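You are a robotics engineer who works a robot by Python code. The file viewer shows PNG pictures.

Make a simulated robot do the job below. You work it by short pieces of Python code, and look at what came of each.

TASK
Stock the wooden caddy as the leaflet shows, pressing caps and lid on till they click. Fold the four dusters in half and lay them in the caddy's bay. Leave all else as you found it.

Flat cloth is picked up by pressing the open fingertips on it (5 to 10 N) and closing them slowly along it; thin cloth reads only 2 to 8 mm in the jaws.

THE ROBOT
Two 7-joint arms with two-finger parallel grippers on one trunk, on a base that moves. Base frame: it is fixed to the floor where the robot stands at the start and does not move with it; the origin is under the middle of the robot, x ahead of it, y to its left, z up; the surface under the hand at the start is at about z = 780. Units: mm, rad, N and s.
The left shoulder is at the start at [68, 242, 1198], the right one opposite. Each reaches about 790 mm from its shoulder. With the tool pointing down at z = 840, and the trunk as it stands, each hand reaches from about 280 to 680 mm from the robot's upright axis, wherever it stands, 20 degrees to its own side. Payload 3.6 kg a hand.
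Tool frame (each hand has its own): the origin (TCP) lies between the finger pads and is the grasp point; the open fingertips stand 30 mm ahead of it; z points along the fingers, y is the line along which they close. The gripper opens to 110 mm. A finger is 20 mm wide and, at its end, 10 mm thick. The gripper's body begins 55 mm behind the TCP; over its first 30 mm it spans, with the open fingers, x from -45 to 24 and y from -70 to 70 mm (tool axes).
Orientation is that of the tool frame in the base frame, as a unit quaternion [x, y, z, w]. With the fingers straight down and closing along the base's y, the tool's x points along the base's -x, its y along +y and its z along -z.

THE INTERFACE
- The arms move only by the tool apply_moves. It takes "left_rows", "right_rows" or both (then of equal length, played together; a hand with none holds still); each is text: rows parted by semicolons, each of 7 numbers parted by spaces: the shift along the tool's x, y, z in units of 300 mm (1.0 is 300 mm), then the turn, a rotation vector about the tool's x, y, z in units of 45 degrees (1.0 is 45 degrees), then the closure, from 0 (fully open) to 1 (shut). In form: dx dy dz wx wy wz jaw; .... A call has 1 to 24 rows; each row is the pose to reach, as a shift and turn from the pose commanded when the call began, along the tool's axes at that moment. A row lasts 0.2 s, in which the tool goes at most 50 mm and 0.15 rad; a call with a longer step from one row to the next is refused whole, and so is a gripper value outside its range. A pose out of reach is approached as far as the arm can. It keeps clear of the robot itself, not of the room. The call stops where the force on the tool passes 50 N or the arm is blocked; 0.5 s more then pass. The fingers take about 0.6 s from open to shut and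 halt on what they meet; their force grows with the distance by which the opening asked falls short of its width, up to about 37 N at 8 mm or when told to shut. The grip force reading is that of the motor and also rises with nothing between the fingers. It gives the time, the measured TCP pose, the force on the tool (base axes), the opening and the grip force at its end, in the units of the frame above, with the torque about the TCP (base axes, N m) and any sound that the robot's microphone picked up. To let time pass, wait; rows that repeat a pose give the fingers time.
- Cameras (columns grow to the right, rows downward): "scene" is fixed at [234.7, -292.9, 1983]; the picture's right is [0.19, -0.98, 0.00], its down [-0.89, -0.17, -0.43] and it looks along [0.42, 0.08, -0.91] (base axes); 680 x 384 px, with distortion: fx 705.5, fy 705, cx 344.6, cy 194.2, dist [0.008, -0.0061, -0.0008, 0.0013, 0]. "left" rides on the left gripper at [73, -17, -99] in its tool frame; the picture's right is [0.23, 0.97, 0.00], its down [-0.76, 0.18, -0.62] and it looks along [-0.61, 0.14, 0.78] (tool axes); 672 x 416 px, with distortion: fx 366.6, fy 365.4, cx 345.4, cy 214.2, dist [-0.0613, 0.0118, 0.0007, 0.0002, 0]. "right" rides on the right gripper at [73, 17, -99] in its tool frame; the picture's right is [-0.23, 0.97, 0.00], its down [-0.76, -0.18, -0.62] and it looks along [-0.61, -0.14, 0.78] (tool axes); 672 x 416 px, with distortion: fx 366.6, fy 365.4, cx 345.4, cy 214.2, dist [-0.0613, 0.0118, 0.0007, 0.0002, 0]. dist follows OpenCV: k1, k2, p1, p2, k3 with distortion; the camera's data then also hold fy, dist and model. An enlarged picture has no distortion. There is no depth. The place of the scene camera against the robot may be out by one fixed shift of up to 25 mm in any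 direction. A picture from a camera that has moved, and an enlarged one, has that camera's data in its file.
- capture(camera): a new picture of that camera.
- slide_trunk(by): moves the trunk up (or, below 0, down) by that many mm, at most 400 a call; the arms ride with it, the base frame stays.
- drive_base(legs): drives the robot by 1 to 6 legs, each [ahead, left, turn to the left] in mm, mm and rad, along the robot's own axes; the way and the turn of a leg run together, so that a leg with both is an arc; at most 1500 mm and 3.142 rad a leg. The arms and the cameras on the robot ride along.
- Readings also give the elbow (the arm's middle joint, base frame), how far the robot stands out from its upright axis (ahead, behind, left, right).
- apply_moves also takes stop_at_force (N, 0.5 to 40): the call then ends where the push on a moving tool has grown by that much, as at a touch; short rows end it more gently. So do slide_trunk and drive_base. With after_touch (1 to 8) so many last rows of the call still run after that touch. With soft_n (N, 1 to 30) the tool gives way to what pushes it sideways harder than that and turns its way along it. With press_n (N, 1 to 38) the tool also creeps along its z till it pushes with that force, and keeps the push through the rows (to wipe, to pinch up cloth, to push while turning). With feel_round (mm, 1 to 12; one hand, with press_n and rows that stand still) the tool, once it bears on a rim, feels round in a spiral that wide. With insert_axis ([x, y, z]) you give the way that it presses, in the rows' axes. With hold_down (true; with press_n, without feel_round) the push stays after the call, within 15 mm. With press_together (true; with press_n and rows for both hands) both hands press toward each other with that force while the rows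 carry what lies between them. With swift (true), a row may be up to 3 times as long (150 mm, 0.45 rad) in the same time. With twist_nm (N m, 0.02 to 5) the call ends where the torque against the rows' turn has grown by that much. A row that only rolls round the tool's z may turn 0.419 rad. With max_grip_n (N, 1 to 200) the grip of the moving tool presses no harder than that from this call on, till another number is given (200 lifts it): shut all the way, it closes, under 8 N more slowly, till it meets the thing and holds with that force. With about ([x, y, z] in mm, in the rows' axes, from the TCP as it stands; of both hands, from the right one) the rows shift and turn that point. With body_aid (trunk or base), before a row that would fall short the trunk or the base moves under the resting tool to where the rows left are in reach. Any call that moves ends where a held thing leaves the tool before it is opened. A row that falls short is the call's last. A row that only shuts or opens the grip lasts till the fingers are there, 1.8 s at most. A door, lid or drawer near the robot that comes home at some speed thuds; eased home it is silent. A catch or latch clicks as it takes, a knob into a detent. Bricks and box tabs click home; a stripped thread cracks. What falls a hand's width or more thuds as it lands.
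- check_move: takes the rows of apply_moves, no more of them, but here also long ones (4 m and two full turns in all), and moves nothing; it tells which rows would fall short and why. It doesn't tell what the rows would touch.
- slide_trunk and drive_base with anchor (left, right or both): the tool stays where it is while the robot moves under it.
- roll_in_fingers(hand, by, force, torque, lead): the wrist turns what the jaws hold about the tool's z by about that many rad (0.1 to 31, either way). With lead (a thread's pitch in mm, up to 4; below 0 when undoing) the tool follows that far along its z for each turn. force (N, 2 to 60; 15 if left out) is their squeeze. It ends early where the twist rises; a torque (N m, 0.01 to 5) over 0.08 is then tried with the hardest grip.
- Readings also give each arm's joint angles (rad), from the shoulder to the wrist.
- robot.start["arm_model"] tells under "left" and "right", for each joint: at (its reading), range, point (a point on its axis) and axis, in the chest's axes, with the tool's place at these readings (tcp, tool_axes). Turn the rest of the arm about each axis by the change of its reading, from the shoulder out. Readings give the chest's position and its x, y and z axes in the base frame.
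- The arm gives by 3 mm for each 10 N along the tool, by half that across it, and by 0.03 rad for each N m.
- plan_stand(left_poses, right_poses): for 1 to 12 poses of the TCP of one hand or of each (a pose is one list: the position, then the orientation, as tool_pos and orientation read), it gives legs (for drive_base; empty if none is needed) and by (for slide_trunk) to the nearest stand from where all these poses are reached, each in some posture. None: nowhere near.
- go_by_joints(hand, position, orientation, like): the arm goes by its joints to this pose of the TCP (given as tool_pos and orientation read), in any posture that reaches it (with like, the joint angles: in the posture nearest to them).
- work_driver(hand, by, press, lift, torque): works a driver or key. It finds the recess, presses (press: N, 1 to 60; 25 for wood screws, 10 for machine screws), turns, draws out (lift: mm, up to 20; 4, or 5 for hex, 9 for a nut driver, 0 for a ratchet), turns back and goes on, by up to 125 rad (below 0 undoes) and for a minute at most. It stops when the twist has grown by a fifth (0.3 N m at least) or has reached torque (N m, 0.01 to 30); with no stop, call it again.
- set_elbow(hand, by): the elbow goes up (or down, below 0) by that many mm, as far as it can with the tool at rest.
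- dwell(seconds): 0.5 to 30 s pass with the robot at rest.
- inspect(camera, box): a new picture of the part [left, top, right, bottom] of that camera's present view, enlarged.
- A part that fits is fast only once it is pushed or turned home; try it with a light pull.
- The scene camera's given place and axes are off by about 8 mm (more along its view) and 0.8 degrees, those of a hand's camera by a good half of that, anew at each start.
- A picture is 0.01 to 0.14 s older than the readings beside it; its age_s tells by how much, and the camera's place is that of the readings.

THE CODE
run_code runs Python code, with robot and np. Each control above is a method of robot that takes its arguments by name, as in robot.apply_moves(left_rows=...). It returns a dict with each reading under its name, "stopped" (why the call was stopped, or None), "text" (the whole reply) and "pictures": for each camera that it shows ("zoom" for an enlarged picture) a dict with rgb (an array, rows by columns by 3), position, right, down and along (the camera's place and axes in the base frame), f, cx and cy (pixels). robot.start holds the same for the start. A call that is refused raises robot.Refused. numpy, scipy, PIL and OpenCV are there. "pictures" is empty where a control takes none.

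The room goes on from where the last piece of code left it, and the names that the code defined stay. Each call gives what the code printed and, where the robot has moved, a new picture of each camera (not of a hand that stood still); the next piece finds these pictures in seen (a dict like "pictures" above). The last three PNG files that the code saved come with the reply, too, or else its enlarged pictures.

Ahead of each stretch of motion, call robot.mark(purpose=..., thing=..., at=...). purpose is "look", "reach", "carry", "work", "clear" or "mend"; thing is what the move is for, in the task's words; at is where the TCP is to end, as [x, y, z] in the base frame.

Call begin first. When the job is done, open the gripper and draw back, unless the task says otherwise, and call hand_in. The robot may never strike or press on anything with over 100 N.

Request:
begin()

```text
The code runs in /workdir/runs/start0.
clock: 0.0
left_tool_pos: [409.3, 33.7, 965.3]
left_orientation: [0.0, 1.0, -0.002, -0.001]
left_force: [0.0, 0.0, 0.0]
left_wrist_torque: [0.0, 0.0, 0.0]
left_finger_gap: 110.2
left_grasp_force: 0.0
left_joint angles: [1.782, 0.328, -1.792, 1.883, 2.066, -1.621, 2.028]
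left_elbow: [373.1, 316.0, 1215.0]
right_tool_pos: [438.4, -369.6, 946.2]
right_orientation: [0.001, 1.0, 0.001, 0.004]
right_force: [0.0, 0.0, 0.0]
right_wrist_torque: [0.0, 0.0, 0.0]
right_finger_gap: 110.2
right_grasp_force: 0.0
right_joint angles: [0.991, -0.4, 0.894, 1.913, 0.904, 2.806, 0.763]
right_elbow: [303.9, -141.0, 1018.1]
trunk travel left (down, up): [-314.0, 449.0]
robot x, y, heading: [-3.3, 1.3, -0.004]
stands out: [490.0, 280.0, 370.0, 440.0]
chest position: [49.2, 0.3, 1200.7]
chest axes: [[0.9908, 0.0, -0.1356], [0.0, 1.0, 0.0], [0.1356, 0.0, 0.9908]]
at 0 s; pictures: scene, right, left
```

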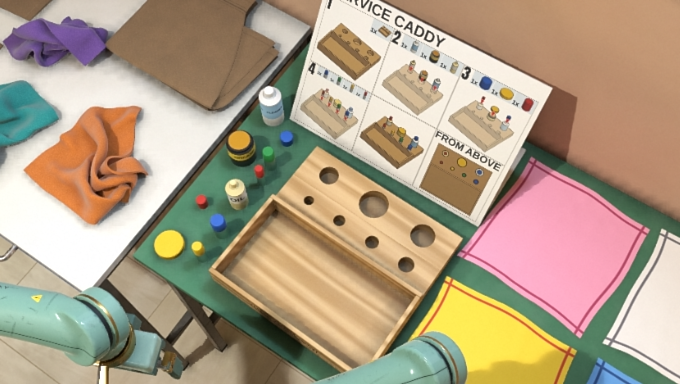

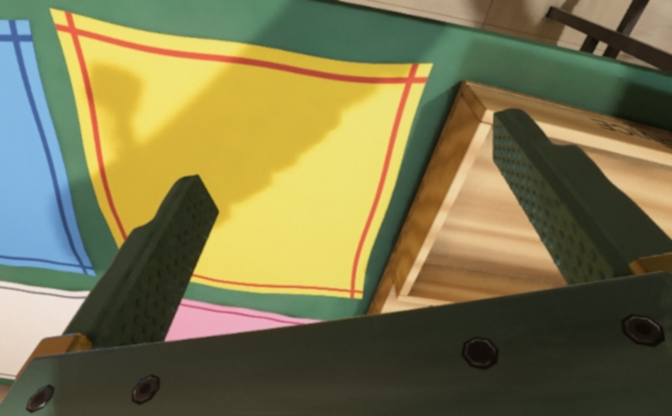

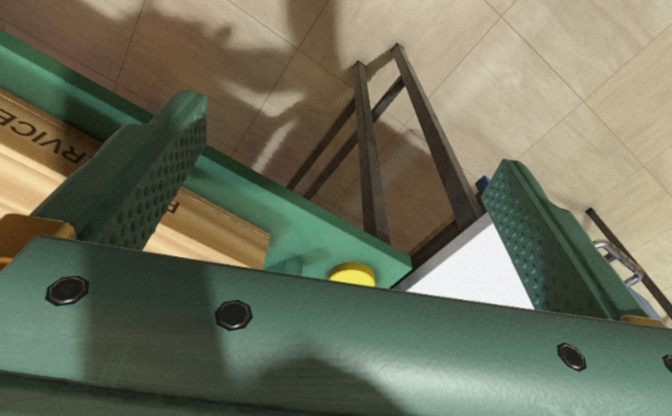

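```python
from PIL import Image
print(robot.start.keys())
print(robot.start['arm_model'])
def zoom(cam,box,name):
    r=robot.inspect(camera=cam,box=box)
    p=r['pictures']['zoom']
    Image.fromarray(p['rgb']).save(name)
    print(name,p['rgb'].shape,{k:v for k,v in p.items() if k!='rgb'})
    return p
z1=zoom('scene',[290,0,440,110],'z1.png')
z2=zoom('scene',[410,40,560,150],'z2.png')
z3=zoom('scene',[290,50,440,170],'z3.png')
```

```text
dict_keys(['stopped', 'text', 'clock', 'left_tool_pos', 'left_orientation', 'left_force', 'left_wrist_torque', 'left_finger_gap', 'left_grasp_force', 'left_joint angles', 'left_elbow', 'right_tool_pos', 'right_orientation', 'right_force', 'right_wrist_torque', 'right_finger_gap', 'right_grasp_force', 'right_joint angles', 'right_elbow', 'trunk travel left (down, up)', 'robot x, y, heading', 'stands out', 'chest position', 'chest axes', 'pictures', 'arm_model'])
{'left': {'at': [1.78268, 0.32882, -1.79228, 1.88251, 2.06595, -1.62211, 2.02895], 'range': [[-1.15192, 2.96706], [-0.40143, 2.56563], [-2.56563, 2.56563], [0.03491, 2.51327], [-2.86234, 2.86234], [-2.86234, 2.86234], [-3.00197, 3.00197]], 'point': [[19.3, 173.7, 0.2], [19.3, 241.8, 0.2], [105.9, 272.0, 18.9], [318.3, 315.6, 58.1], [352.1, 226.2, 43.7], [362.5, 34.7, 4.0], [369.9, 34.4, -50.5]], 'axis': [[0.0, -1.0, 0.0], [-0.2108, 0.0, 0.9775], [-0.9252, -0.3229, -0.1995], [0.1363, 0.2078, -0.9686], [-0.0534, 0.9779, 0.2023], [-0.8365, 0.3852, 0.3897], [-0.1344, 0.0041, 0.9909]], 'slides': [False, False, False, False, False, False, False], 'tcp': [388.1, 33.9, -184.2], 'tool_axes': [[-0.9909, 0.0002, -0.1344], [0.0008, 1.0, -0.004], [0.1344, -0.0041, -0.9909]]}, 'right': {'at': [0.991, -0.40038, 0.89343, 1.91236, 0.90373, 2.80614, 0.76323], 'range': [[-1.15192, 2.96706], [-0.40143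, 2.56563], [-2.56563, 2.56563], [0.03491, 2.51327], [-2.86234, 2.86234], [-2.86234, 2.86234], [-3.00197, 3.00197]], 'point': [[19.3, -173.6, 0.2], [19.3, -241.7, 0.2], [91.4, -205.2, -47.0], [277.2, -141.0, -146.6], [332.3, -211.6, -110.3], [391.9, -369.6, -11.1], [399.9, -369.5, -65.6]], 'axis': [[0.0, -1.0, 0.0], [-0.5474, 0.0, -0.8369], [0.7707, 0.3898, -0.5041], [-0.2221, -0.5772, -0.7858], [0.3047, -0.8067, 0.5064], [0.6635, -0.6263, -0.4092], [0.1444, 0.0009, -0.9895]], 'slides': [False, False, False, False, False, False, False], 'tcp': [419.4, -369.4, -199.1], 'tool_axes': [[-0.9895, 0.0018, -0.1444], [0.0016, 1.0, 0.0012], [0.1444, 0.0009, -0.9895]]}}
z1.png (385, 680, 3) {'position': array([ 234.7, -292.9, 1983. ]), 'right': array([ 0.1875, -0.9823,  0.    ]), 'down': array([-0.8891, -0.1698, -0.4251]), 'along': array([ 0.4176,  0.0797, -0.9051]), 'f': 2470.2, 'cx': 268.8, 'cy': 679.7, 'age_s': 0.132}
z2.png (385, 680, 3) {'position': array([ 234.7, -292.9, 1983. ]), 'right': array([ 0.1875, -0.9823,  0.    ]), 'down': array([-0.8891, -0.1698, -0.4251]), 'along': array([ 0.4176,  0.0797, -0.9051]), 'f': 2468.4, 'cx': -150.3, 'cy': 539.0, 'age_s': 0.132}
z3.png (385, 680, 3) {'position': array([ 234.7, -292.9, 1983. ]), 'right': array([ 0.1875, -0.9823,  0.    ]), 'down': array([-0.8891, -0.1698, -0.4251]), 'along': array([ 0.4176,  0.0797, -0.9051]), 'f': 2262.8, 'cx': 274.6, 'cy': 462.3, 'age_s': 0.132}
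at 0 s; pictures: z1.png, z2.png, z3.png
```

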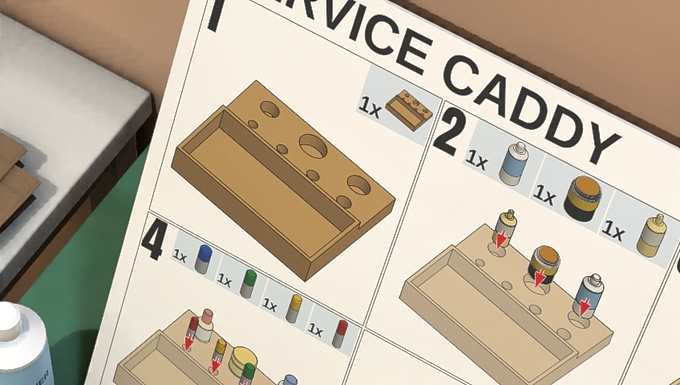

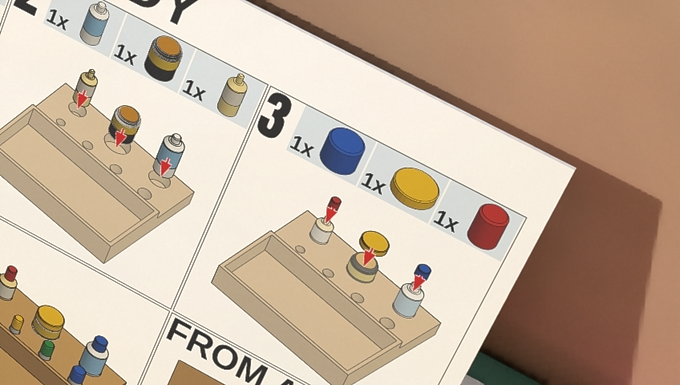

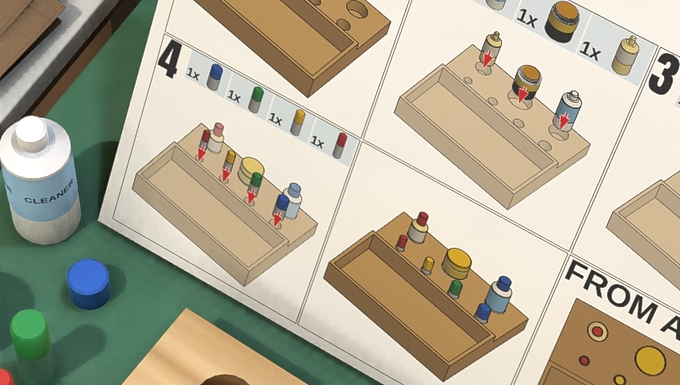

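```python
z4=zoom('scene',[400,125,520,225],'z1.png')
z5=zoom('scene',[190,80,330,190],'z2.png')
z6=zoom('scene',[135,170,275,280],'z3.png')
```

```text
z1.png (385, 680, 3) {'position': array([ 234.7, -292.9, 1983. ]), 'right': array([ 0.1875, -0.9823,  0.    ]), 'down': array([-0.8891, -0.1698, -0.4251]), 'along': array([ 0.4176,  0.0797, -0.9051]), 'f': 2714.9, 'cx': -103.6, 'cy': 266.3, 'age_s': 0.132}
z2.png (385, 680, 3) {'position': array([ 234.7, -292.9, 1983. ]), 'right': array([ 0.1875, -0.9823,  0.    ]), 'down': array([-0.8891, -0.1698, -0.4251]), 'along': array([ 0.4176,  0.0797, -0.9051]), 'f': 2468.4, 'cx': 636.0, 'cy': 399.4, 'age_s': 0.132}
z3.png (385, 680, 3) {'position': array([ 234.7, -292.9, 1983. ]), 'right': array([ 0.1875, -0.9823,  0.    ]), 'down': array([-0.8891, -0.1698, -0.4251]), 'along': array([ 0.4176,  0.0797, -0.9051]), 'f': 2464.7, 'cx': 827.8, 'cy': 84.6, 'age_s': 0.132}
at 0 s; pictures: z1.png, z2.png, z3.png
```

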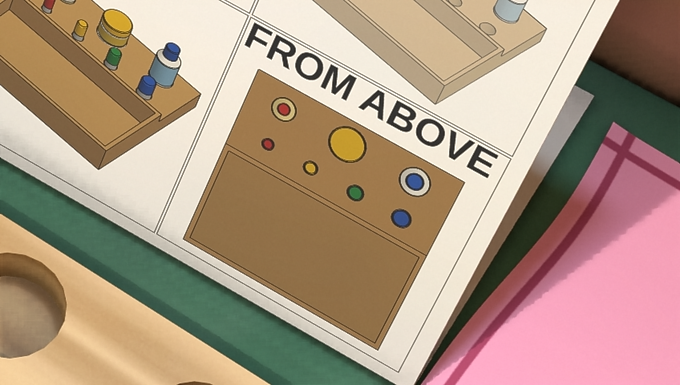

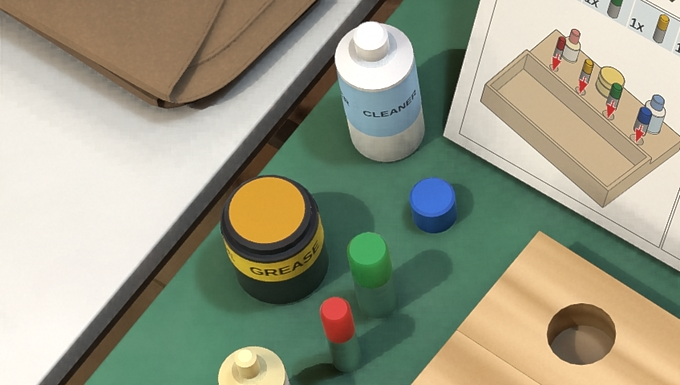

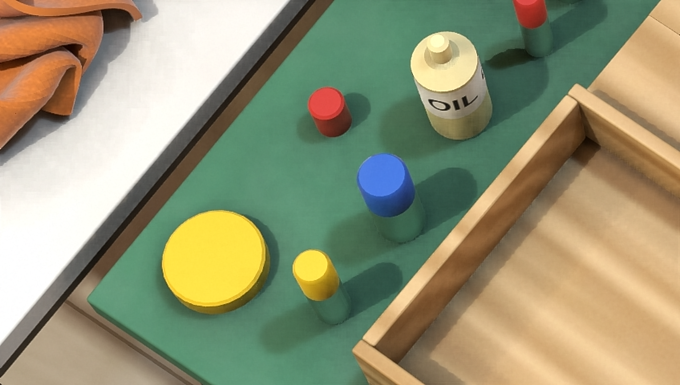

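```python
z7=zoom('scene',[190,130,480,384],'z1.png')
z8=zoom('scene',[400,140,680,384],'z2.png')
z9=zoom('scene',[290,50,390,150],'z3.png')
```

```text
z1.png (385, 680, 3) {'position': array([ 234.7, -292.9, 1983. ]), 'right': array([ 0.1875, -0.9823,  0.    ]), 'down': array([-0.8891, -0.1698, -0.4251]), 'along': array([ 0.4176,  0.0797, -0.9051]), 'f': 1068.0, 'cx': 354.7, 'cy': 97.1, 'age_s': 0.132}
z2.png (385, 680, 3) {'position': array([ 234.7, -292.9, 1983. ]), 'right': array([ 0.1875, -0.9823,  0.    ]), 'down': array([-0.8891, -0.1698, -0.4251]), 'along': array([ 0.4176,  0.0797, -0.9051]), 'f': 1112.4, 'cx': 132.2, 'cy': 85.4, 'age_s': 0.132}
z3.png (385, 680, 3) {'position': array([ 234.7, -292.9, 1983. ]), 'right': array([ 0.1875, -0.9823,  0.    ]), 'down': array([-0.8891, -0.1698, -0.4251]), 'along': array([ 0.4176,  0.0797, -0.9051]), 'f': 2717.2, 'cx': 357.7, 'cy': 555.2, 'age_s': 0.132}
at 0 s; pictures: z1.png, z2.png, z3.png
```

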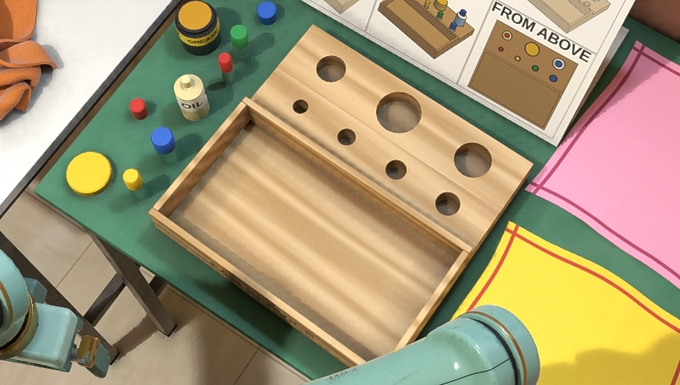

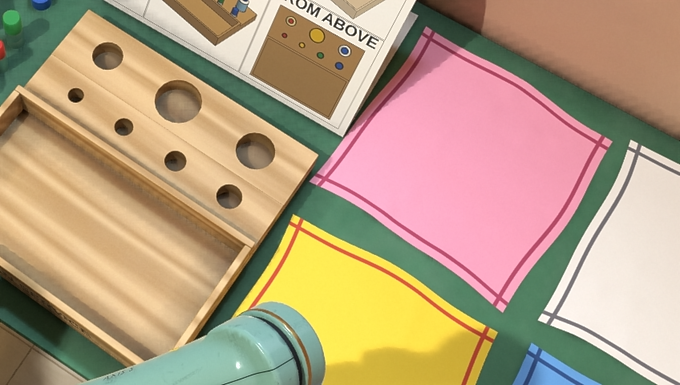

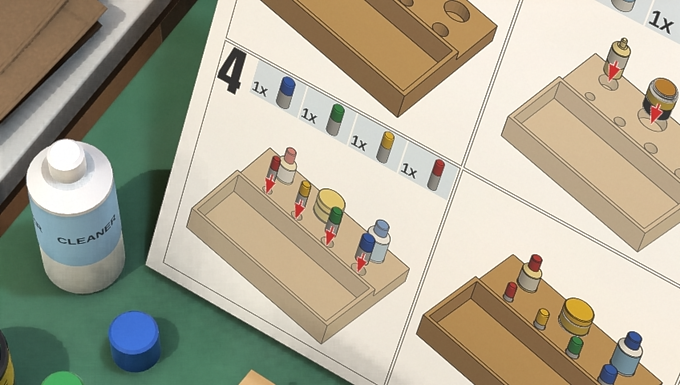

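```python
import cv2
from scipy.spatial.transform import Rotation as Rot
np.set_printoptions(precision=1,suppress=True)
for k,p in robot.start['pictures'].items():
    print(k,{a:b for a,b in p.items() if a!='rgb'})
def camK(p):
    K=np.array([[p['f'],0,p['cx']],[0,p.get('fy',p['f']),p['cy']],[0,0,1.]])
    d=np.array(p['dist'],float) if p.get('dist') is not None else np.zeros(5)
    R=np.array([p['right'],p['down'],p['along']],float)
    return K,d,R,np.array(p['position'],float)
def ray(p,u,v):
    K,d,R,c=camK(p)
    x=cv2.undistortPoints(np.array([[[u,v]]],float),K,d)[0,0]
    r=R.T@np.array([x[0],x[1],1.]); return c,r/np.linalg.norm(r)
def onz(p,u,v,z):
    c,r=ray(p,u,v); return c+r*(z-c[2])/r[2]
def proj(p,P):
    K,d,R,c=camK(p)
    P=np.atleast_2d(np.array(P,float))
    Q=(P-c)@R.T
    uv,_=cv2.projectPoints(Q,np.zeros(3),np.zeros(3),K,d)
    return uv[:,0,:]
def tri(obs):
    A=np.zeros((3,3));b=np.zeros(3);L=[]
    for p,u,v in obs:
        c,r=ray(p,u,v);M=np.eye(3)-np.outer(r,r);A+=M;b+=M@c;L.append((c,M))
    X=np.linalg.solve(A,b)
    return X,[round(float(np.linalg.norm(M@(X-c))),1) for c,M in L]
S0=robot.start['pictures']['scene']
R0=robot.start['pictures']['right'];L0=robot.start['pictures']['left']
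print('table corner',onz(z6,88,303,780))
for n,(p,u,v) in dict(cleaner=(z5,388,135),bluecap=(z5,433,212),grease=(z5,282,260),green=(z5,376,300),red=(z5,345,357),oil=(z6,462,112),redcap=(z6,333,120),blue=(z6,402,223),yellow=(z6,333,308),lid=(z6,219,267)).items():
    print(n,onz(p,u,v,780))
for n,(u,v) in dict(h1=(331,68),h2=(398,112),h3=(472,159),p1=(300,106),p2=(346,136),p3=(396,169),p4=(448,203),c1=(313,25),c2=(533,162),c3=(246,98),c4=(150,212),c5=(473,251)).items():
    print(n,onz(z7,u,v,830))
for n,(u,v) in dict(pk1=(426,27),pk2=(612,141),pk3=(504,311),pk4=(310,181),y1=(293,214),y2=(497,333),w1=(630,140),w2=(538,320),b1=(532,344)).items():
    print(n,onz(z8,u,v,780))
for n,(u,v) in dict(y_a=(51,9),y_b=(432,64),y_c=(362,298),b_a=(30,20),b_b=(95,275)).items():
    print(n,onz(R0,u,v,780))
```

```text
scene {'position': array([ 234.7, -292.9, 1983. ]), 'right': array([ 0.2, -1. ,  0. ]), 'down': array([-0.9, -0.2, -0.4]), 'along': array([ 0.4,  0.1, -0.9]), 'f': 705.5, 'cx': 344.6, 'cy': 194.2, 'fy': 705.0, 'dist': array([ 0., -0., -0.,  0.,  0.]), 'model': 'radial', 'age_s': 0.132}
right {'position': array([ 364.5, -351.2, 1045.1]), 'right': array([0.2, 1. , 0. ]), 'down': array([ 0.8, -0.2,  0.6]), 'along': array([ 0.6, -0.1, -0.8]), 'f': 366.6, 'cx': 345.4, 'cy': 214.2, 'fy': 365.4, 'dist': array([-0.1,  0. ,  0. ,  0. ,  0. ]), 'model': 'radial', 'age_s': 0.107}
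left {'position': array([ 335.9,   16.6, 1064.2]), 'right': array([-0.2,  1. , -0. ]), 'down': array([0.8, 0.2, 0.6]), 'along': array([ 0.6,  0.1, -0.8]), 'f': 366.6, 'cx': 345.4, 'cy': 214.2, 'fy': 365.4, 'dist': array([-0.1,  0. ,  0. ,  0. ,  0. ]), 'model': 'radial', 'age_s': 0.134}
table corner [595.2 165.8 780. ]
cleaner [926.1 -17.8 780. ]
bluecap [882.1 -53.9 780. ]
grease [836.7  21.4 780. ]
green [822.2 -35.5 780. ]
red [785.1 -27.  780. ]
oil [737.    2.8 780. ]
redcap [719.5  69.5 780. ]
blue [668.9  17.7 780. ]
yellow [616.4  40.5 780. ]
lid [627.1 105.  780. ]
h1 [ 799.5 -156.   830. ]
h2 [ 757.1 -245.4  830. ]
h3 [ 714.2 -340.1  830. ]
p1 [ 743.  -129.7  830. ]
p2 [ 715.3 -190.8  830. ]
p3 [ 685.4 -255.5  830. ]
p4 [ 655.6 -320.8  830. ]
c1 [ 853.4 -122.5  830. ]
c2 [ 723.8 -410.1  830. ]
c3 [741.2 -64.3 830. ]
c4 [581.5   9.9 830. ]
c5 [ 604.9 -356.8  830. ]
pk1 [ 934.9 -525.7  780. ]
pk2 [ 824.3 -750.6  780. ]
pk3 [ 598.7 -636.4  780. ]
pk4 [ 708.9 -410.3  780. ]
y1 [ 665.8 -396.2  780. ]
y2 [ 573.1 -630.1  780. ]
w1 [ 829.6 -771.3  780. ]
w2 [ 595.7 -673.2  780. ]
b1 [ 568.2 -667.7  780. ]
y_a [ 357.5 -548.9  780. ]
y_b [ 454.3 -308.6  780. ]
y_c [ 698.5 -409.2  780. ]
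b_a [ 359.3 -567.8  780. ]
b_b [ 593.7 -689.   780. ]
at 0 s; pictures: none, as the robot has not moved
```

```python
def z6x(cam,u,v,name=None,k=6):
    W,H=(680,384) if cam=='scene' else (672,416)
    w,h=W/k,H/k
    l=min(max(u-w/2,0),W-w);t=min(max(v-h/2,0),H-h)
    p=robot.inspect(camera=cam,box=[l,t,l+w,t+h])['pictures']['zoom']
    if name: Image.fromarray(p['rgb']).resize((p['rgb'].shape[1]*2,p['rgb'].shape[0]*2),Image.BICUBIC).save(name)
    return p
A1=z6x('scene',270,115,'z1.png')
A2=z6x('scene',250,160,'z2.png')
A3=z6x('scene',225,205,'z3.png')
A4=z6x('scene',190,240)
print([ (a['f'],a['cx'],a['cy']) for a in (A1,A2,A3,A4)])
```

```text
[(4231.6, 787.5, 667.5), (4228.5, 907.2, 397.6), (4228.5, 1056.9, 127.6), (4228.5, 1267.1, -82.6)]
at 0 s; pictures: z1.png, z2.png, z3.png
```

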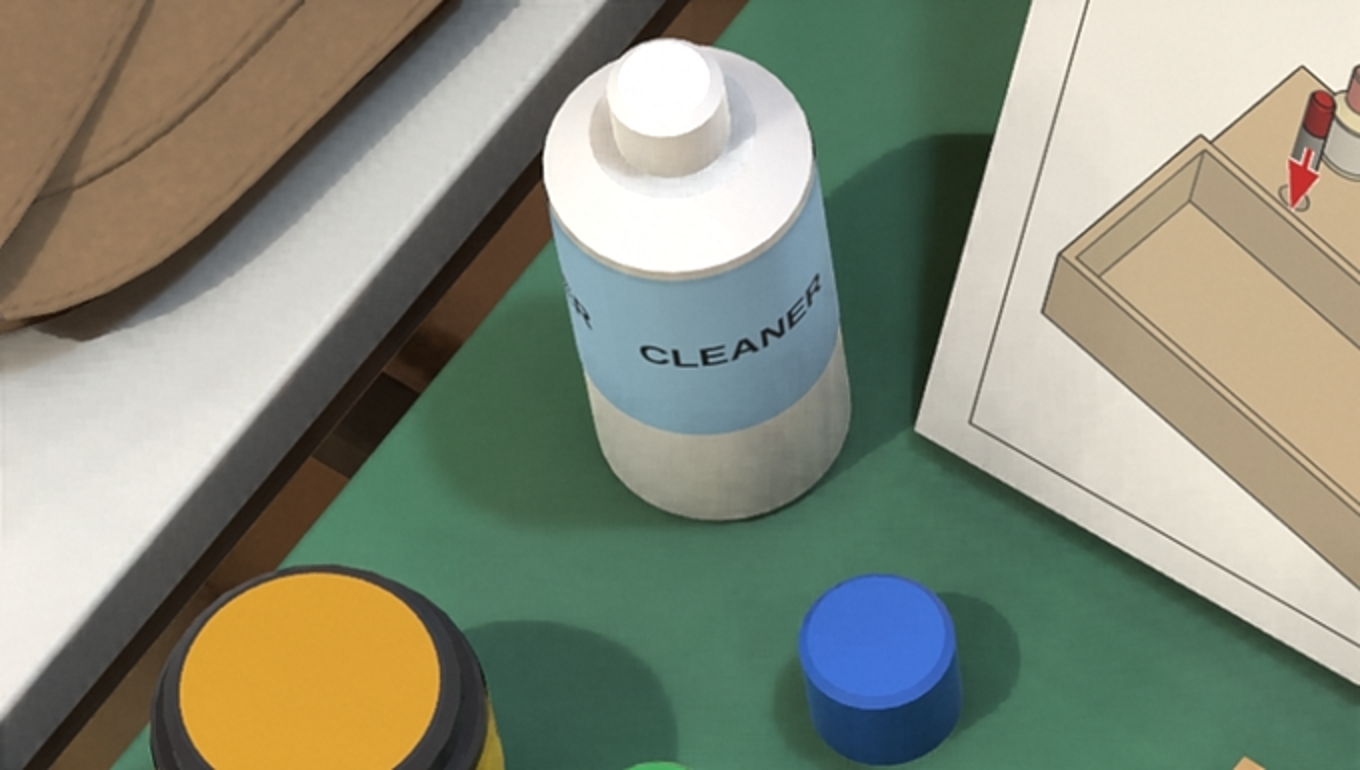

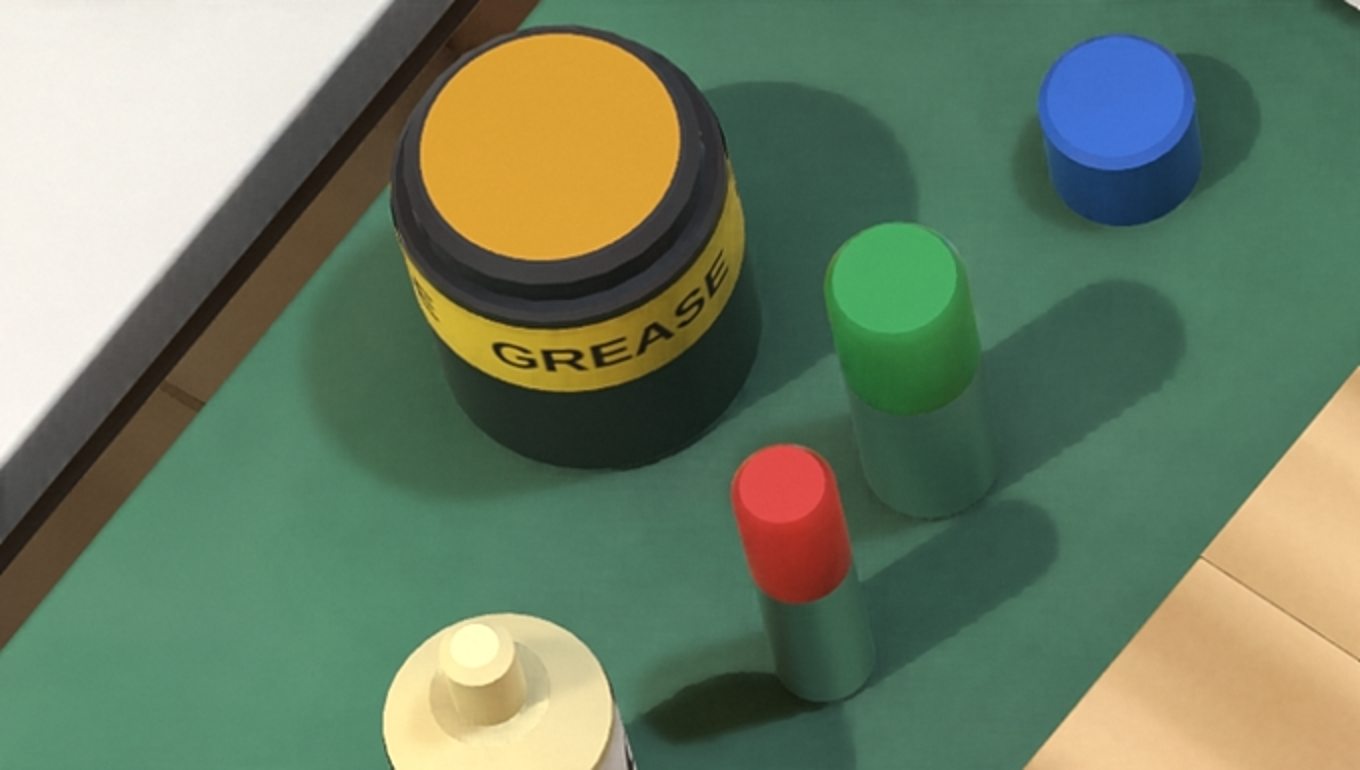

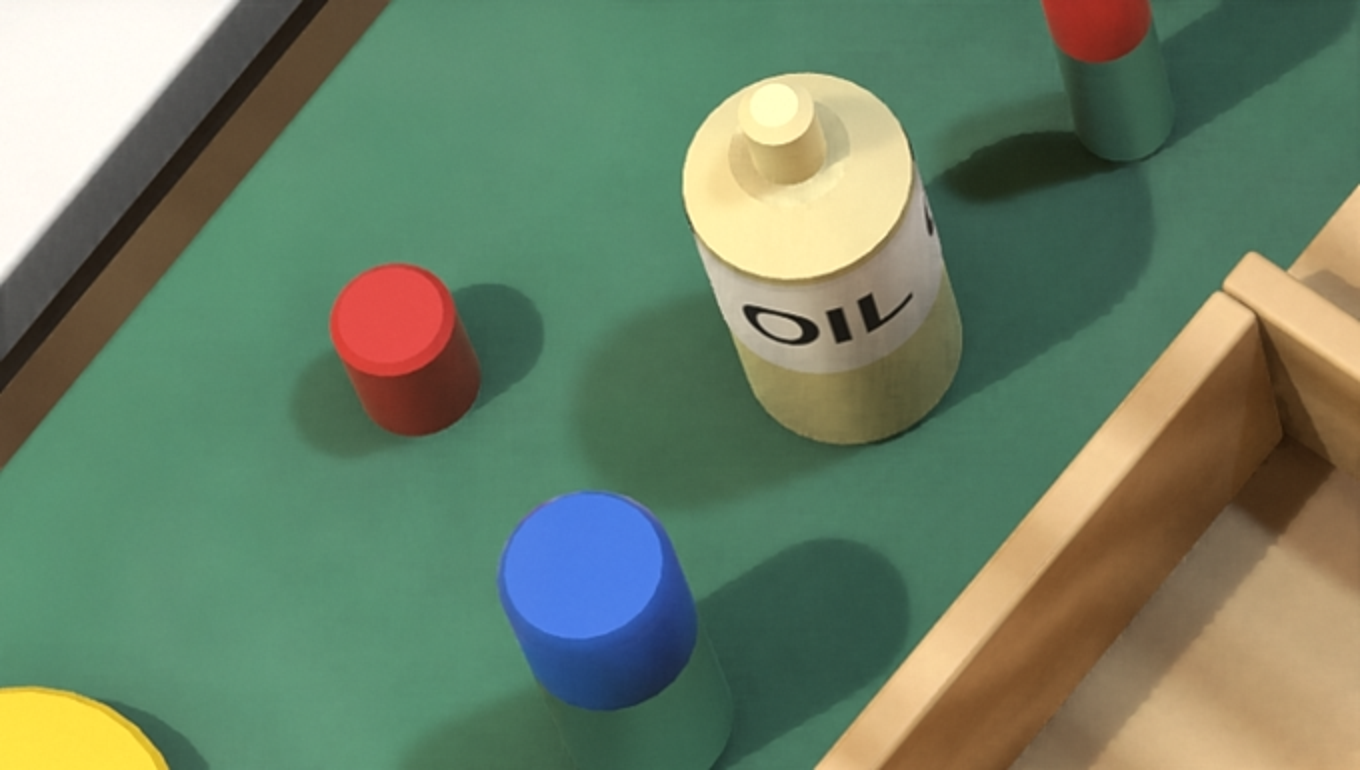

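```python
def show(p,name,k=2):
    Image.fromarray(p['rgb']).resize((int(p['rgb'].shape[1]*k),int(p['rgb'].shape[0]*k)),Image.BICUBIC).save(name)
show(A4,'z1.png')
A5=z6x('scene',335,188,'z2.png')
A6=z6x('scene',405,245,'z3.png')
```

```text
at 0 s; pictures: z1.png, z2.png, z3.png
```

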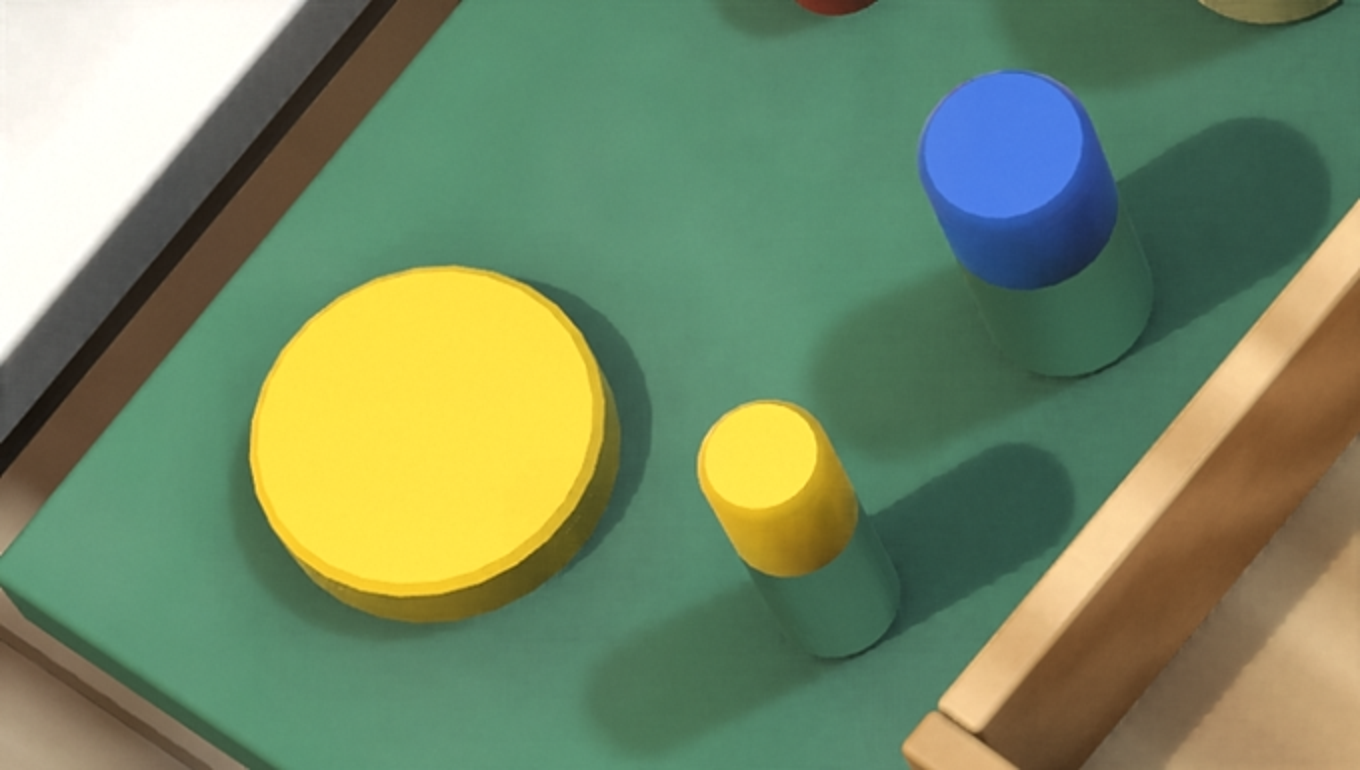

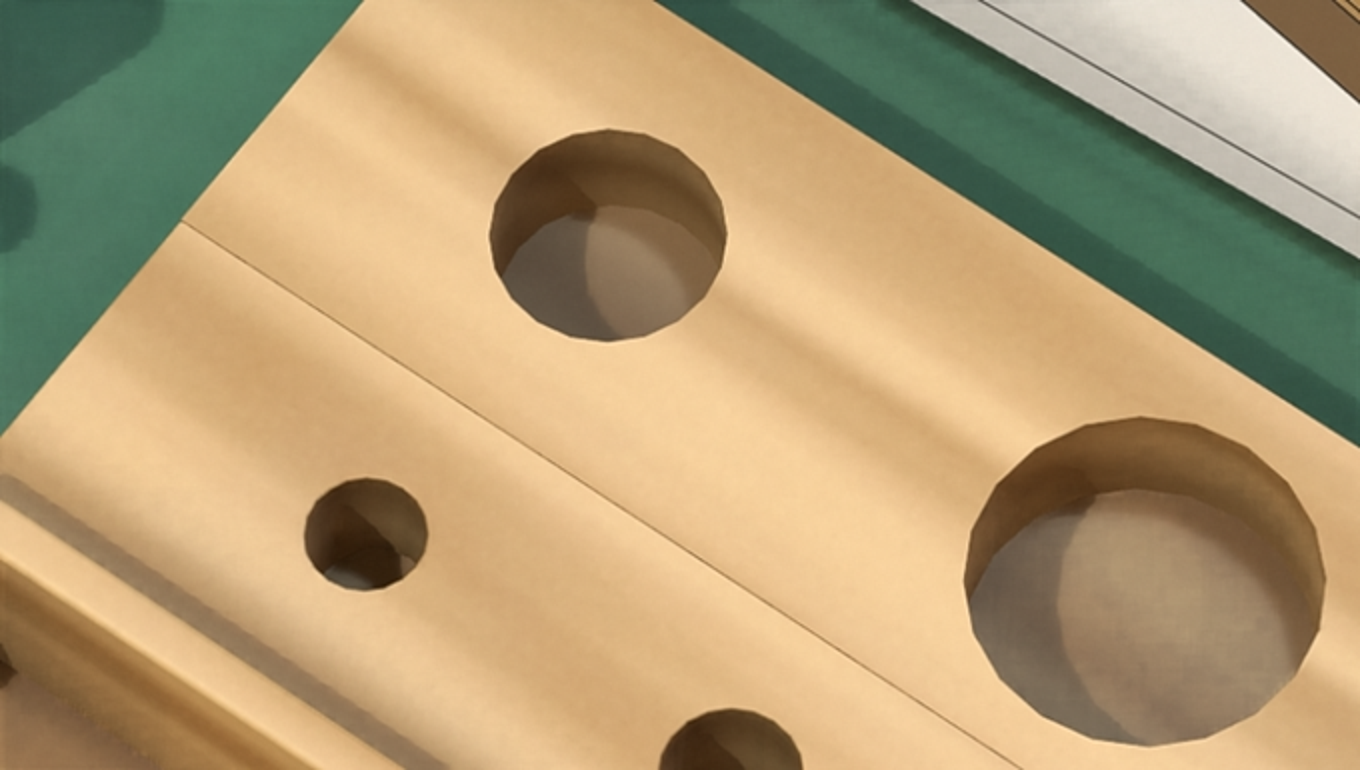

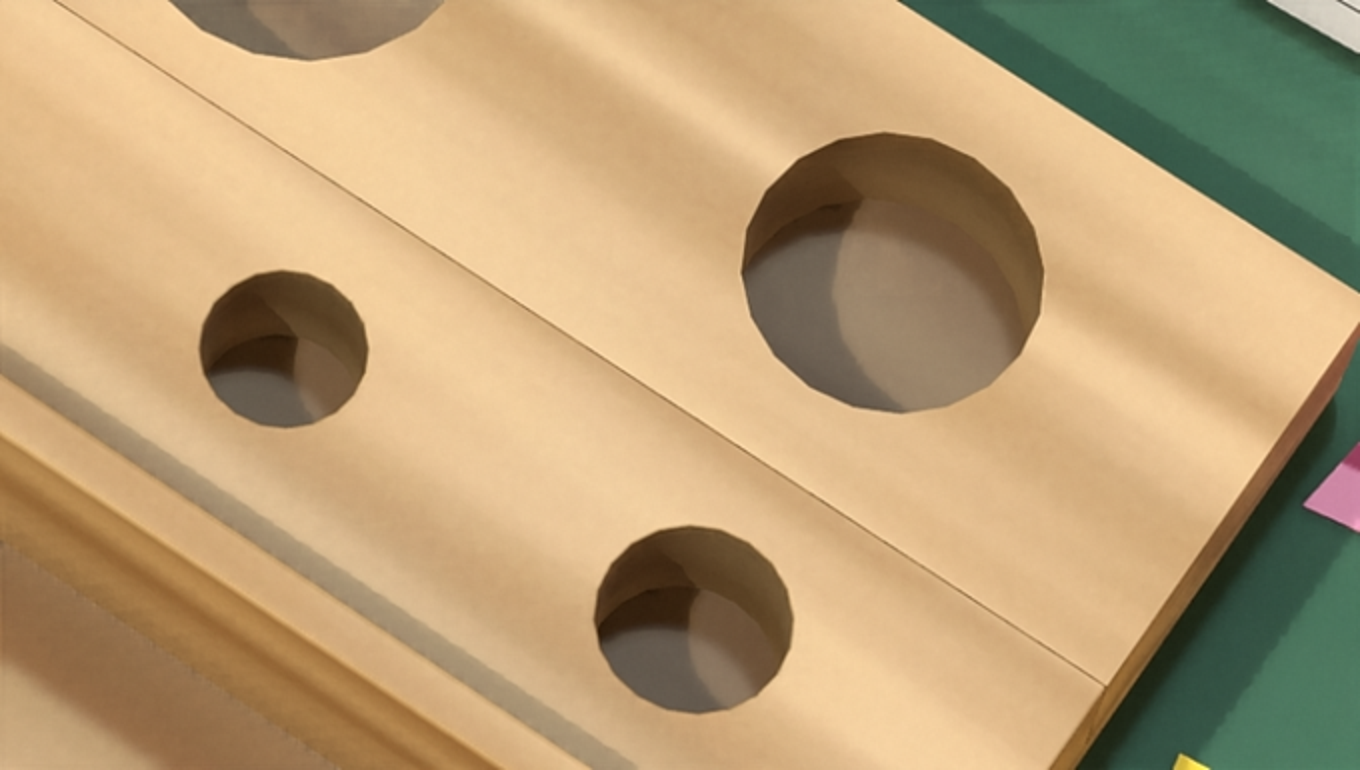

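```python
def vert(p,base,top,z0=780):
    B=onz(p,base[0]/2,base[1]/2,z0)
    c,r=ray(p,top[0]/2,top[1]/2)
    t=((B[:2]-c[:2])@r[:2])/(r[:2]@r[:2])
    T=c+t*r
    return B,T
def depth(p,P): return (np.array(P)-p['position'])@p['along']
TH=np.radians(-24.3)
def fl(P): return np.array([P[0]*np.cos(TH)+P[1]*np.sin(TH),-P[0]*np.sin(TH)+P[1]*np.cos(TH)])
for n,(p,b,t,r) in dict(cleaner=(A1,(723,410),(663,88),129),cl_sh=(A1,(723,410),(679.5,157),129),bluecap=(A1,(884,697),(878,641),77),grease=(A2,(602,322),(550,146),160),green=(A2,(927,458),(894,277),68),red=(A2,(824,655),(781,483),51),oil=(A3,(852,345),(773,104),110),oil_sh=(A3,(852,345),(798,175),110),redcap=(A3,(418,380),(394,320),62),blue=(A4,(1068,298),(1003,145),86),yellow=(A4,(840,603),(761,456),61),lid=(A4,(444,458),(428,430),176)).items():
    B,T=vert(p,b,t);print(n,B,'h',round(T[2]-780,1),'resid',(T-B)[:2],'dia',round(r*depth(p,B)/p['f'],1),fl(B))
for n,(p,c,r) in dict(h1=(A5,(608,235),119),h2=(A5,(1145,581),181),p1=(A5,(366,534),62),h3=(A6,(893,272),151),p3=(A6,(284,349),84.5),p4=(A6,(694,619),99.5)).items():
    for z in (818,):
        B=onz(p,c[0]/2,c[1]/2,z);print(n,B,'dia',round(r*depth(p,B)/p['f'],1),fl(B))
# hole depth
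for p,t,b in ((A5,(608,129),(614,205)),(A5,(1143,417),(1138,489)),(A6,(887,132),(880,198))):
    B,T=vert(p,t,b,818);print(T-B)
B,T=vert(A3,(1283,437),(1259,318),786);print('bay wall',B,T)
```

```text
cleaner [929.5 -16.7 780. ] h 95.6 resid [-0.2  0.6] dia 42.7 [854.  367.3]
cl_sh [929.5 -16.7 780. ] h 76.0 resid [ 0.  -0.1] dia 42.7 [854.  367.3]
bluecap [881.4 -54.9 780. ] h 18.2 resid [ 0.1 -0.4] dia 25.1 [825.9 312.6]
grease [835.9  21.1 780. ] h 57.7 resid [-0.3  0.5] dia 51.6 [753.2 363.2]
green [821.7 -36.2 780. ] h 60.1 resid [ 0.3 -0.6] dia 21.8 [763.8 305.2]
red [784.4 -28.3 780. ] h 59.5 resid [-0.1  0.2] dia 16.2 [726.6 297. ]
oil [737.5   4.  780. ] h 85.5 resid [-0.   0.1] dia 34.4 [670.5 307.1]
oil_sh [737.5   4.  780. ] h 61.2 resid [ 0.1 -0.1] dia 34.4 [670.5 307.1]
redcap [719.  69. 780.] h 22.1 resid [ 0.2 -0.3] dia 19.4 [626.9 358.8]
blue [670.6  19.  780. ] h 60.0 resid [-0.1  0.1] dia 26.4 [603.4 293.3]
yellow [616.2  39.9 780. ] h 62.0 resid [-0.1  0.1] dia 18.4 [545.2 289.9]
lid [627.5 105.3 780. ] h 11.5 resid [ 0.1 -0.1] dia 53.5 [528.5 354.2]
h1 [ 804.3 -154.8  818. ] dia 36.7 [796.8 189.9]
h2 [ 762.1 -246.1  818. ] dia 54.7 [795.9  89.4]
p1 [ 747.7 -128.8  818. ] dia 18.8 [734.5 190.3]
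h3 [ 718.3 -341.8  818. ] dia 44.7 [795.3 -15.9]
p3 [ 689.4 -255.4  818. ] dia 24.9 [733.4  50.9]
p4 [ 659.2 -321.   818. ] dia 28.9 [732.9 -21.3]
[  0.1  -0.4 -26.1]
[  0.   -0.2 -26. ]
[ -0.1  -1.5 -24.9]
bay wall [732.3 -67.  786. ] [732.4 -67.3 829.9]
at 0 s; pictures: none, as the robot has not moved
```

```python
F=np.array([np.cos(TH),np.sin(TH),0]);Lf=np.array([-np.sin(TH),np.cos(TH),0]);Z=np.array([0,0,1.])
def W(f,l,z): return F*f+Lf*l+Z*z
def Rdown(yaw,pitch=0):
    # yaw (deg) relative to table frame; 0 = camera toward robot, closing along table-left
    return Rot.from_euler('z',TH+np.radians(yaw))*Rot.from_euler('y',np.radians(pitch))*Rot.from_quat([0,1,0,0])
def pose(P,R): return list(map(float,P))+list(map(float,R.as_quat()))
print('leaflet BL',fl(onz(A1,915/2,430/2,780)),'BR',fl(onz(z8,343,137,780)))
# top right corner of the leaflet, assuming same l as BR
lBR=fl(onz(z8,343,137,780))[1]
for z in range(900,1100,20): print(z,fl(onz(z2,575,168,z)))
print('back foot',fl(onz(z4,592,95,780)))
for p,n in ((L0,'L'),(R0,'R')):
    print(n,[onz(p,u,0,0)[:2] for u in (0,168,336,504,671)])
print('legs L',[fl(onz(L0,u,v,0)) for u,v in ((359,63),(398,46))],'legs R',[fl(onz(R0,u,v,0)) for u,v in ((550,12),(671,60),(585,48),(612,55))])
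print('edge R',[fl(onz(R0,u,v,780)) for u,v in ((350,3),(670,70))],'edge L',[fl(onz(L0,u,v,780)) for u,v in ((0,32),(411,262))])
for poses in ([pose(W(854,367,860),Rdown(0)),pose(W(795,-16,880),Rdown(0)),pose(W(528,354,812),Rdown(0))],[pose(W(1000,300,812),Rdown(0))],[pose(W(1150,100,812),Rdown(0))],[pose(W(1300,100,812),Rdown(0))]):
    r=robot.plan_stand(left_poses=poses);print(r['text'] if r else r)
```

```text
leaflet BL [869.2 339. ] BR [884.  -85.4]
900 [1143.1  -64.3]
920 [1128.1  -66.3]
940 [1113.2  -68.3]
960 [1098.3  -70.2]
980 [1083.3  -72.2]
1000 [1068.4  -74.1]
1020 [1053.5  -76.1]
1040 [1038.5  -78.1]
1060 [1023.6  -80. ]
1080 [1008.7  -82. ]
back foot [1076.7  -77.6]
L [array([ 658.6, -851.5]), array([ 570.1, -404.4]), array([477.5,  21.5]), array([373.9, 442.5]), array([258.2, 873.9])]
R [array([  282.6, -1248.2]), array([ 399.2, -819.3]), array([ 503.4, -404.7]), array([596.3,  12.4]), array([683.6, 446.2])]
legs L [array([514.9, 362.5]), array([413.7, 418.5])] legs R [array([538. , 387.8]), array([571.6, 798.3]), array([598.8, 531.1]), array([598.4, 618.4])]
edge R [array([ 514.4, -158.8]), array([507.2,  80. ])] edge L [array([497.2, -19.4]), array([488., 388.])]
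legs: [[300.0, -150.0, 0.0], [0.0, 0.0, -0.524]]
by: 0.0
legs: [[375.0, -75.0, 0.0], [0.0, 0.0, -1.047]]
by: 0.0
legs: [[375.0, -75.0, 0.0], [0.0, 0.0, -1.571]]
by: -100.0
legs: [[1200.0, -975.0, 0.0]]
by: 0.0
at 0 s; pictures: scene
```

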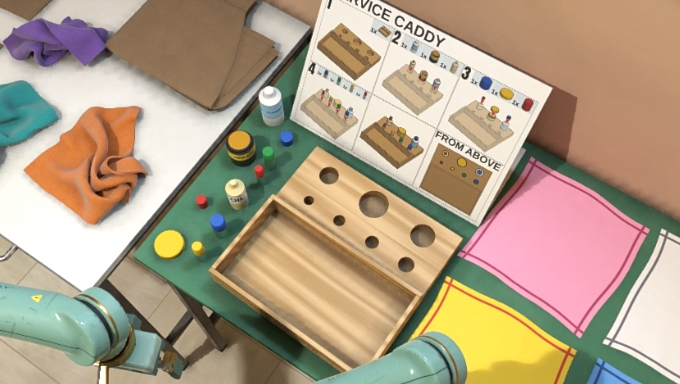

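```python
from scipy.optimize import least_squares
AM=robot.start['arm_model']
ST=dict(robot.start)
def fk(hand,q):
    m=AM[hand];R=np.eye(3);t=np.zeros(3);pts=[]
    for i in range(7):
        a=np.array(m['axis'][i],float);a/=np.linalg.norm(a);p=np.array(m['point'][i],float)
        pts.append(R@p+t)
        Ri=cv2.Rodrigues(a*(q[i]-m['at'][i]))[0]
        t=R@(p-Ri@p)+t;R=R@Ri
    return R@np.array(m['tcp'])+t,R@np.array(m['tool_axes']).T,pts
def chest(st): return np.array(st['chest position'],float),np.array(st['chest axes'],float).T
def chest_at(f,l,head,cx=52.5,cz=1200.7,pitch=0.136):
    Rz=Rot.from_euler('z',TH+np.radians(head)).as_matrix()
    return W(f,l,0)+Rz@np.array([cx,0,cz]),Rz@Rot.from_euler('y',pitch).as_matrix()
def ik(hand,P,R,ch,q0,w=0.5):
    c,C=ch;Pc=C.T@(np.array(P)-c);Rc=C.T@R.as_matrix()
    rg=np.array(AM[hand]['range']);q0=np.array(q0,float)
    def res(q):
        p,Rm,_=fk(hand,q)
        return np.r_[p-Pc,300*cv2.Rodrigues(Rm@Rc.T)[0].ravel(),w*(q-q0)]
    s=least_squares(res,np.clip(q0,rg[:,0]+.06,rg[:,1]-.06),bounds=(rg[:,0]+.05,rg[:,1]-.05))
    e=np.linalg.norm(s.fun[:6]);el=C@fk(hand,s.x)[2][3]+c
    return s.x,e,el
c,C=chest(ST)
for h in ('left','right'):
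    p,Rm,pts=fk(h,ST[h+'_joint angles']);print(C@p+c,C@pts[3]+c,C@pts[5]+c)
qL=ST['left_joint angles']
np.set_printoptions(precision=2,suppress=True)
T={'cleaner':(874,367,850,0),'cleanerUp':(874,367,930,0),'grease':(773,363,843,-45),'oil':(690,307,845,0),'lid':(548,354,812,0),'h1':(817,190,900,0),'h3':(815,-16,930,0),'h3b':(815,-16,850,0),'p4':(753,-21,850,0)}
for stand in ((160,50,0),(200,50,0),(240,30,0),(200,50,-10),(200,100,-15)):
    print(stand)
    for n,(f,l,z,y) in T.items():
        q,e,el=ik('left',W(f,l,z),Rdown(y),chest_at(*stand),qL)
        print('  ',n,round(e,1),q,np.r_[fl(el),el[2]].round())
```

```text
[408.2  33.7 965.4] [ 372.5  315.6 1214.9] [ 408.6   34.7 1155.3]
[ 437.5 -369.4  946.6] [ 304.  -140.8 1017.8] [ 435.7 -369.6 1136.6]
(160, 50, 0)
   cleaner 53.8 [ 1.42  0.2  -1.17  0.19  1.61 -1.51  0.42] [ 533.  327. 1121.]
   cleanerUp 41.1 [ 1.55  0.2  -1.26  0.19  1.77 -1.68  0.49] [ 541.  328. 1160.]
   grease 0.0 [ 1.43  0.53 -1.62  0.85  1.95 -1.51 -0.01] [ 504.  426. 1120.]
   oil 0.0 [ 1.48  0.72 -1.75  1.46  1.85 -1.45  1.2 ] [ 478.  476. 1136.]
   lid 0.0 [ 1.29  1.1  -1.74  1.98  1.54 -1.38  1.38] [ 383.  557. 1126.]
   h1 0.8 [ 1.53 -0.07 -1.67  0.2   2.12 -1.66  0.78] [ 536.  240. 1142.]
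   h3 52.3 [ 1.57 -0.35 -1.57  0.26  1.97 -1.63  1.11] [ 512.  157. 1159.]
   h3b 64.6 [ 1.43 -0.35 -1.56  0.24  1.82 -1.46  1.04] [ 504.  157. 1121.]
   p4 23.2 [ 1.41 -0.35 -1.57  0.35  1.83 -1.55  1.18] [ 502.  157. 1115.]
(200, 50, 0)
   cleaner 20.8 [ 1.43  0.21 -1.4   0.19  1.86 -1.54  0.43] [ 572.  329. 1118.]
   cleanerUp 7.7 [ 1.57  0.22 -1.54  0.19  2.07 -1.72  0.5 ] [ 580.  330. 1158.]
   grease 0.0 [ 1.44  0.69 -1.66  1.17  1.91 -1.48  0.15] [ 520.  469. 1127.]
   oil 0.0 [ 1.48  0.81 -1.78  1.66  1.79 -1.44  1.31] [ 500.  498. 1140.]
   lid 0.0 [ 1.27  1.17 -1.78  2.12  1.46 -1.37  1.46] [ 402.  569. 1130.]
   h1 0.0 [ 1.57  0.25 -1.72  0.91  2.06 -1.61  1.15] [ 578.  341. 1153.]
   h3 23.6 [ 1.56 -0.35 -1.57  0.33  1.99 -1.7   1.2 ] [ 552.  157. 1157.]
   h3b 36.0 [ 1.42 -0.35 -1.57  0.3   1.83 -1.52  1.11] [ 543.  157. 1118.]
   p4 0.0 [ 1.45 -0.31 -1.77  0.51  2.01 -1.54  1.3 ] [ 548.  168. 1118.]
(240, 30, 0)
   cleaner 0.0 [ 1.46  0.44 -1.65  0.58  2.05 -1.52  0.59] [ 597.  378. 1123.]
   cleanerUp 0.0 [ 1.61  0.55 -1.68  0.8   2.13 -1.68  0.76] [ 591.  409. 1167.]
   grease 0.0 [ 1.46  0.84 -1.72  1.39  1.87 -1.43  0.21] [ 532.  486. 1138.]
   oil 0.0 [ 1.5   0.94 -1.83  1.83  1.73 -1.41  1.35] [ 513.  506. 1148.]
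   lid 0.0 [ 1.46  1.27 -2.08  2.23  1.35 -1.25  1.47] [ 420.  563. 1157.]
   h1 0.0 [ 1.61  0.42 -1.78  1.23  2.03 -1.56  1.28] [ 606.  374. 1164.]
   h3 0.0 [ 1.6  -0.19 -1.7   0.68  2.11 -1.71  1.4 ] [ 610.  185. 1162.]
   h3b 0.0 [ 1.44 -0.33 -1.76  0.35  2.03 -1.55  1.16] [ 585.  143. 1117.]
   p4 0.0 [ 1.5  -0.09 -1.81  1.02  1.95 -1.51  1.58] [ 612.  216. 1127.]
(200, 50, -10)
   cleaner 0.0 [ 1.44  0.61 -1.64  0.6   2.07 -1.5   0.6 ] [ 598.  383. 1125.]
   cleanerUp 0.0 [ 1.59  0.72 -1.63  0.81  2.11 -1.69  0.78] [ 592.  414. 1166.]
   grease 0.0 [ 1.42  1.01 -1.68  1.4   1.88 -1.42  0.21] [ 535.  488. 1141.]
   oil 0.0 [ 1.51  1.09 -1.85  1.83  1.73 -1.37  1.36] [ 520.  507. 1157.]
   lid 0.0 [ 1.27  1.42 -1.88  2.23  1.34 -1.23  1.49] [ 427.  565. 1159.]
   h1 0.0 [ 1.62  0.59 -1.79  1.24  2.04 -1.54  1.28] [ 608.  375. 1168.]
   h3 0.0 [ 1.6  -0.03 -1.69  0.67  2.12 -1.7   1.39] [ 610.  184. 1163.]
   h3b 0.0 [ 1.45 -0.2  -1.74  0.3   2.06 -1.54  1.14] [ 582.  137. 1117.]
   p4 0.0 [ 1.46  0.08 -1.7   1.    1.9  -1.56  1.6 ] [ 610.  218. 1118.]
(200, 100, -15)
   cleaner 0.0 [ 1.41  0.77 -1.58  0.89  1.98 -1.51  0.83] [ 608.  443. 1127.]
   cleanerUp 0.0 [ 1.61  0.85 -1.67  1.04  2.1  -1.66  0.95] [ 606.  464. 1172.]
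   grease 0.0 [ 1.46  1.07 -1.76  1.53  1.85 -1.37  0.36] [ 562.  522. 1151.]
   oil 0.0 [ 1.48  1.11 -1.84  1.91  1.7  -1.38  1.53] [ 553.  532. 1154.]
   lid 0.0 [ 1.25  1.4  -1.91  2.32  1.26 -1.27  1.72] [ 476.  590. 1154.]
   h1 0.0 [ 1.62  0.62 -1.79  1.3   2.02 -1.54  1.4 ] [ 632.  399. 1169.]
   h3 0.0 [ 1.6  -0.05 -1.69  0.59  2.13 -1.7   1.43] [ 618.  191. 1162.]
   h3b 3.3 [ 1.44 -0.23 -1.68  0.2   2.01 -1.55  1.16] [ 581.  144. 1116.]
   p4 0.0 [ 1.49  0.05 -1.78  0.94  1.96 -1.51  1.62] [ 622.  223. 1126.]
at 0 s; pictures: none, as the robot has not moved
```

```python
qR=ST['right_joint angles']
seeds={'mirror':[1.6,0.5,-1.75,1.5,2.0,-1.6,0.5],'flip':[1.6,0.5,-1.75,1.5,0.5,1.6,-1.0],'cur':qR}
def sols(hand,P,R,ch,n=40):
    out=[];rg=np.array(AM[hand]['range']);rs=np.random.RandomState(0)
    for i in range(n):
        q,e,el=ik(hand,P,R,ch,rs.uniform(rg[:,0],rg[:,1]))
        if e<1: out.append((q,el))
    return out
ch=chest(ST)
Rr=Rot.from_euler('z',np.radians(90))*Rot.from_quat([0,1,0,0])
for q,el in sorted(sols('right',[380,-380,1000],Rr,ch),key=lambda s:-s[1][2])[:25]: print(q,el.round())
```

```text
[-0.3   2.52 -0.14  2.14  2.41 -0.73 -1.  ] [ 201. -427. 1413.]
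[-0.3   2.52 -0.13  2.13 -1.11  0.73  1.77] [ 201. -427. 1413.]
[-0.3   2.52 -0.13  2.13 -1.11  0.73  1.77] [ 201. -427. 1413.]
[-0.3   2.52 -0.13  2.13 -1.11  0.73  1.77] [ 201. -427. 1413.]
[-0.3   2.52 -0.13  2.13 -1.11  0.73  1.77] [ 201. -427. 1413.]
[ 2.53 -0.15  2.52  2.13  0.76  0.75  0.13] [ 298. -210. 1409.]
[ 2.42 -0.28  2.39  2.13  0.89  0.93 -0.05] [ 313. -175. 1383.]
[ 2.35 -0.35  2.3   2.14 -1.64 -1.05 -2.72] [ 321. -155. 1362.]
[-0.43  1.9   0.38  2.13  2.13 -1.49 -0.45] [ 150. -534. 1276.]
[-0.47  1.87  0.44  2.13  2.13 -1.53 -0.43] [ 149. -536. 1268.]
[ 1.95  1.42 -1.87  2.14 -2.14  1.82  1.71] [ 143. -546. 1208.]
[ 1.66  1.42 -1.54  2.14 -2.19  1.89  1.68] [ 143. -546. 1195.]
[ 1.18  1.4  -1.03  2.14  2.18 -2.01 -0.2 ] [ 143. -545. 1173.]
[ 0.88  1.35 -0.68  2.13  2.21 -2.13 -0.14] [ 143. -542. 1150.]
[ 0.87  1.35 -0.67  2.14 -2.41  2.14  1.53] [ 143. -542. 1149.]
[ 0.56  1.14 -0.22  2.13  2.39 -2.59  0.14] [ 151. -522. 1085.]
[ 0.53  1.08 -0.17  2.13  2.49 -2.74  0.26] [ 153. -514. 1070.]
at 0 s; pictures: none, as the robot has not moved
```

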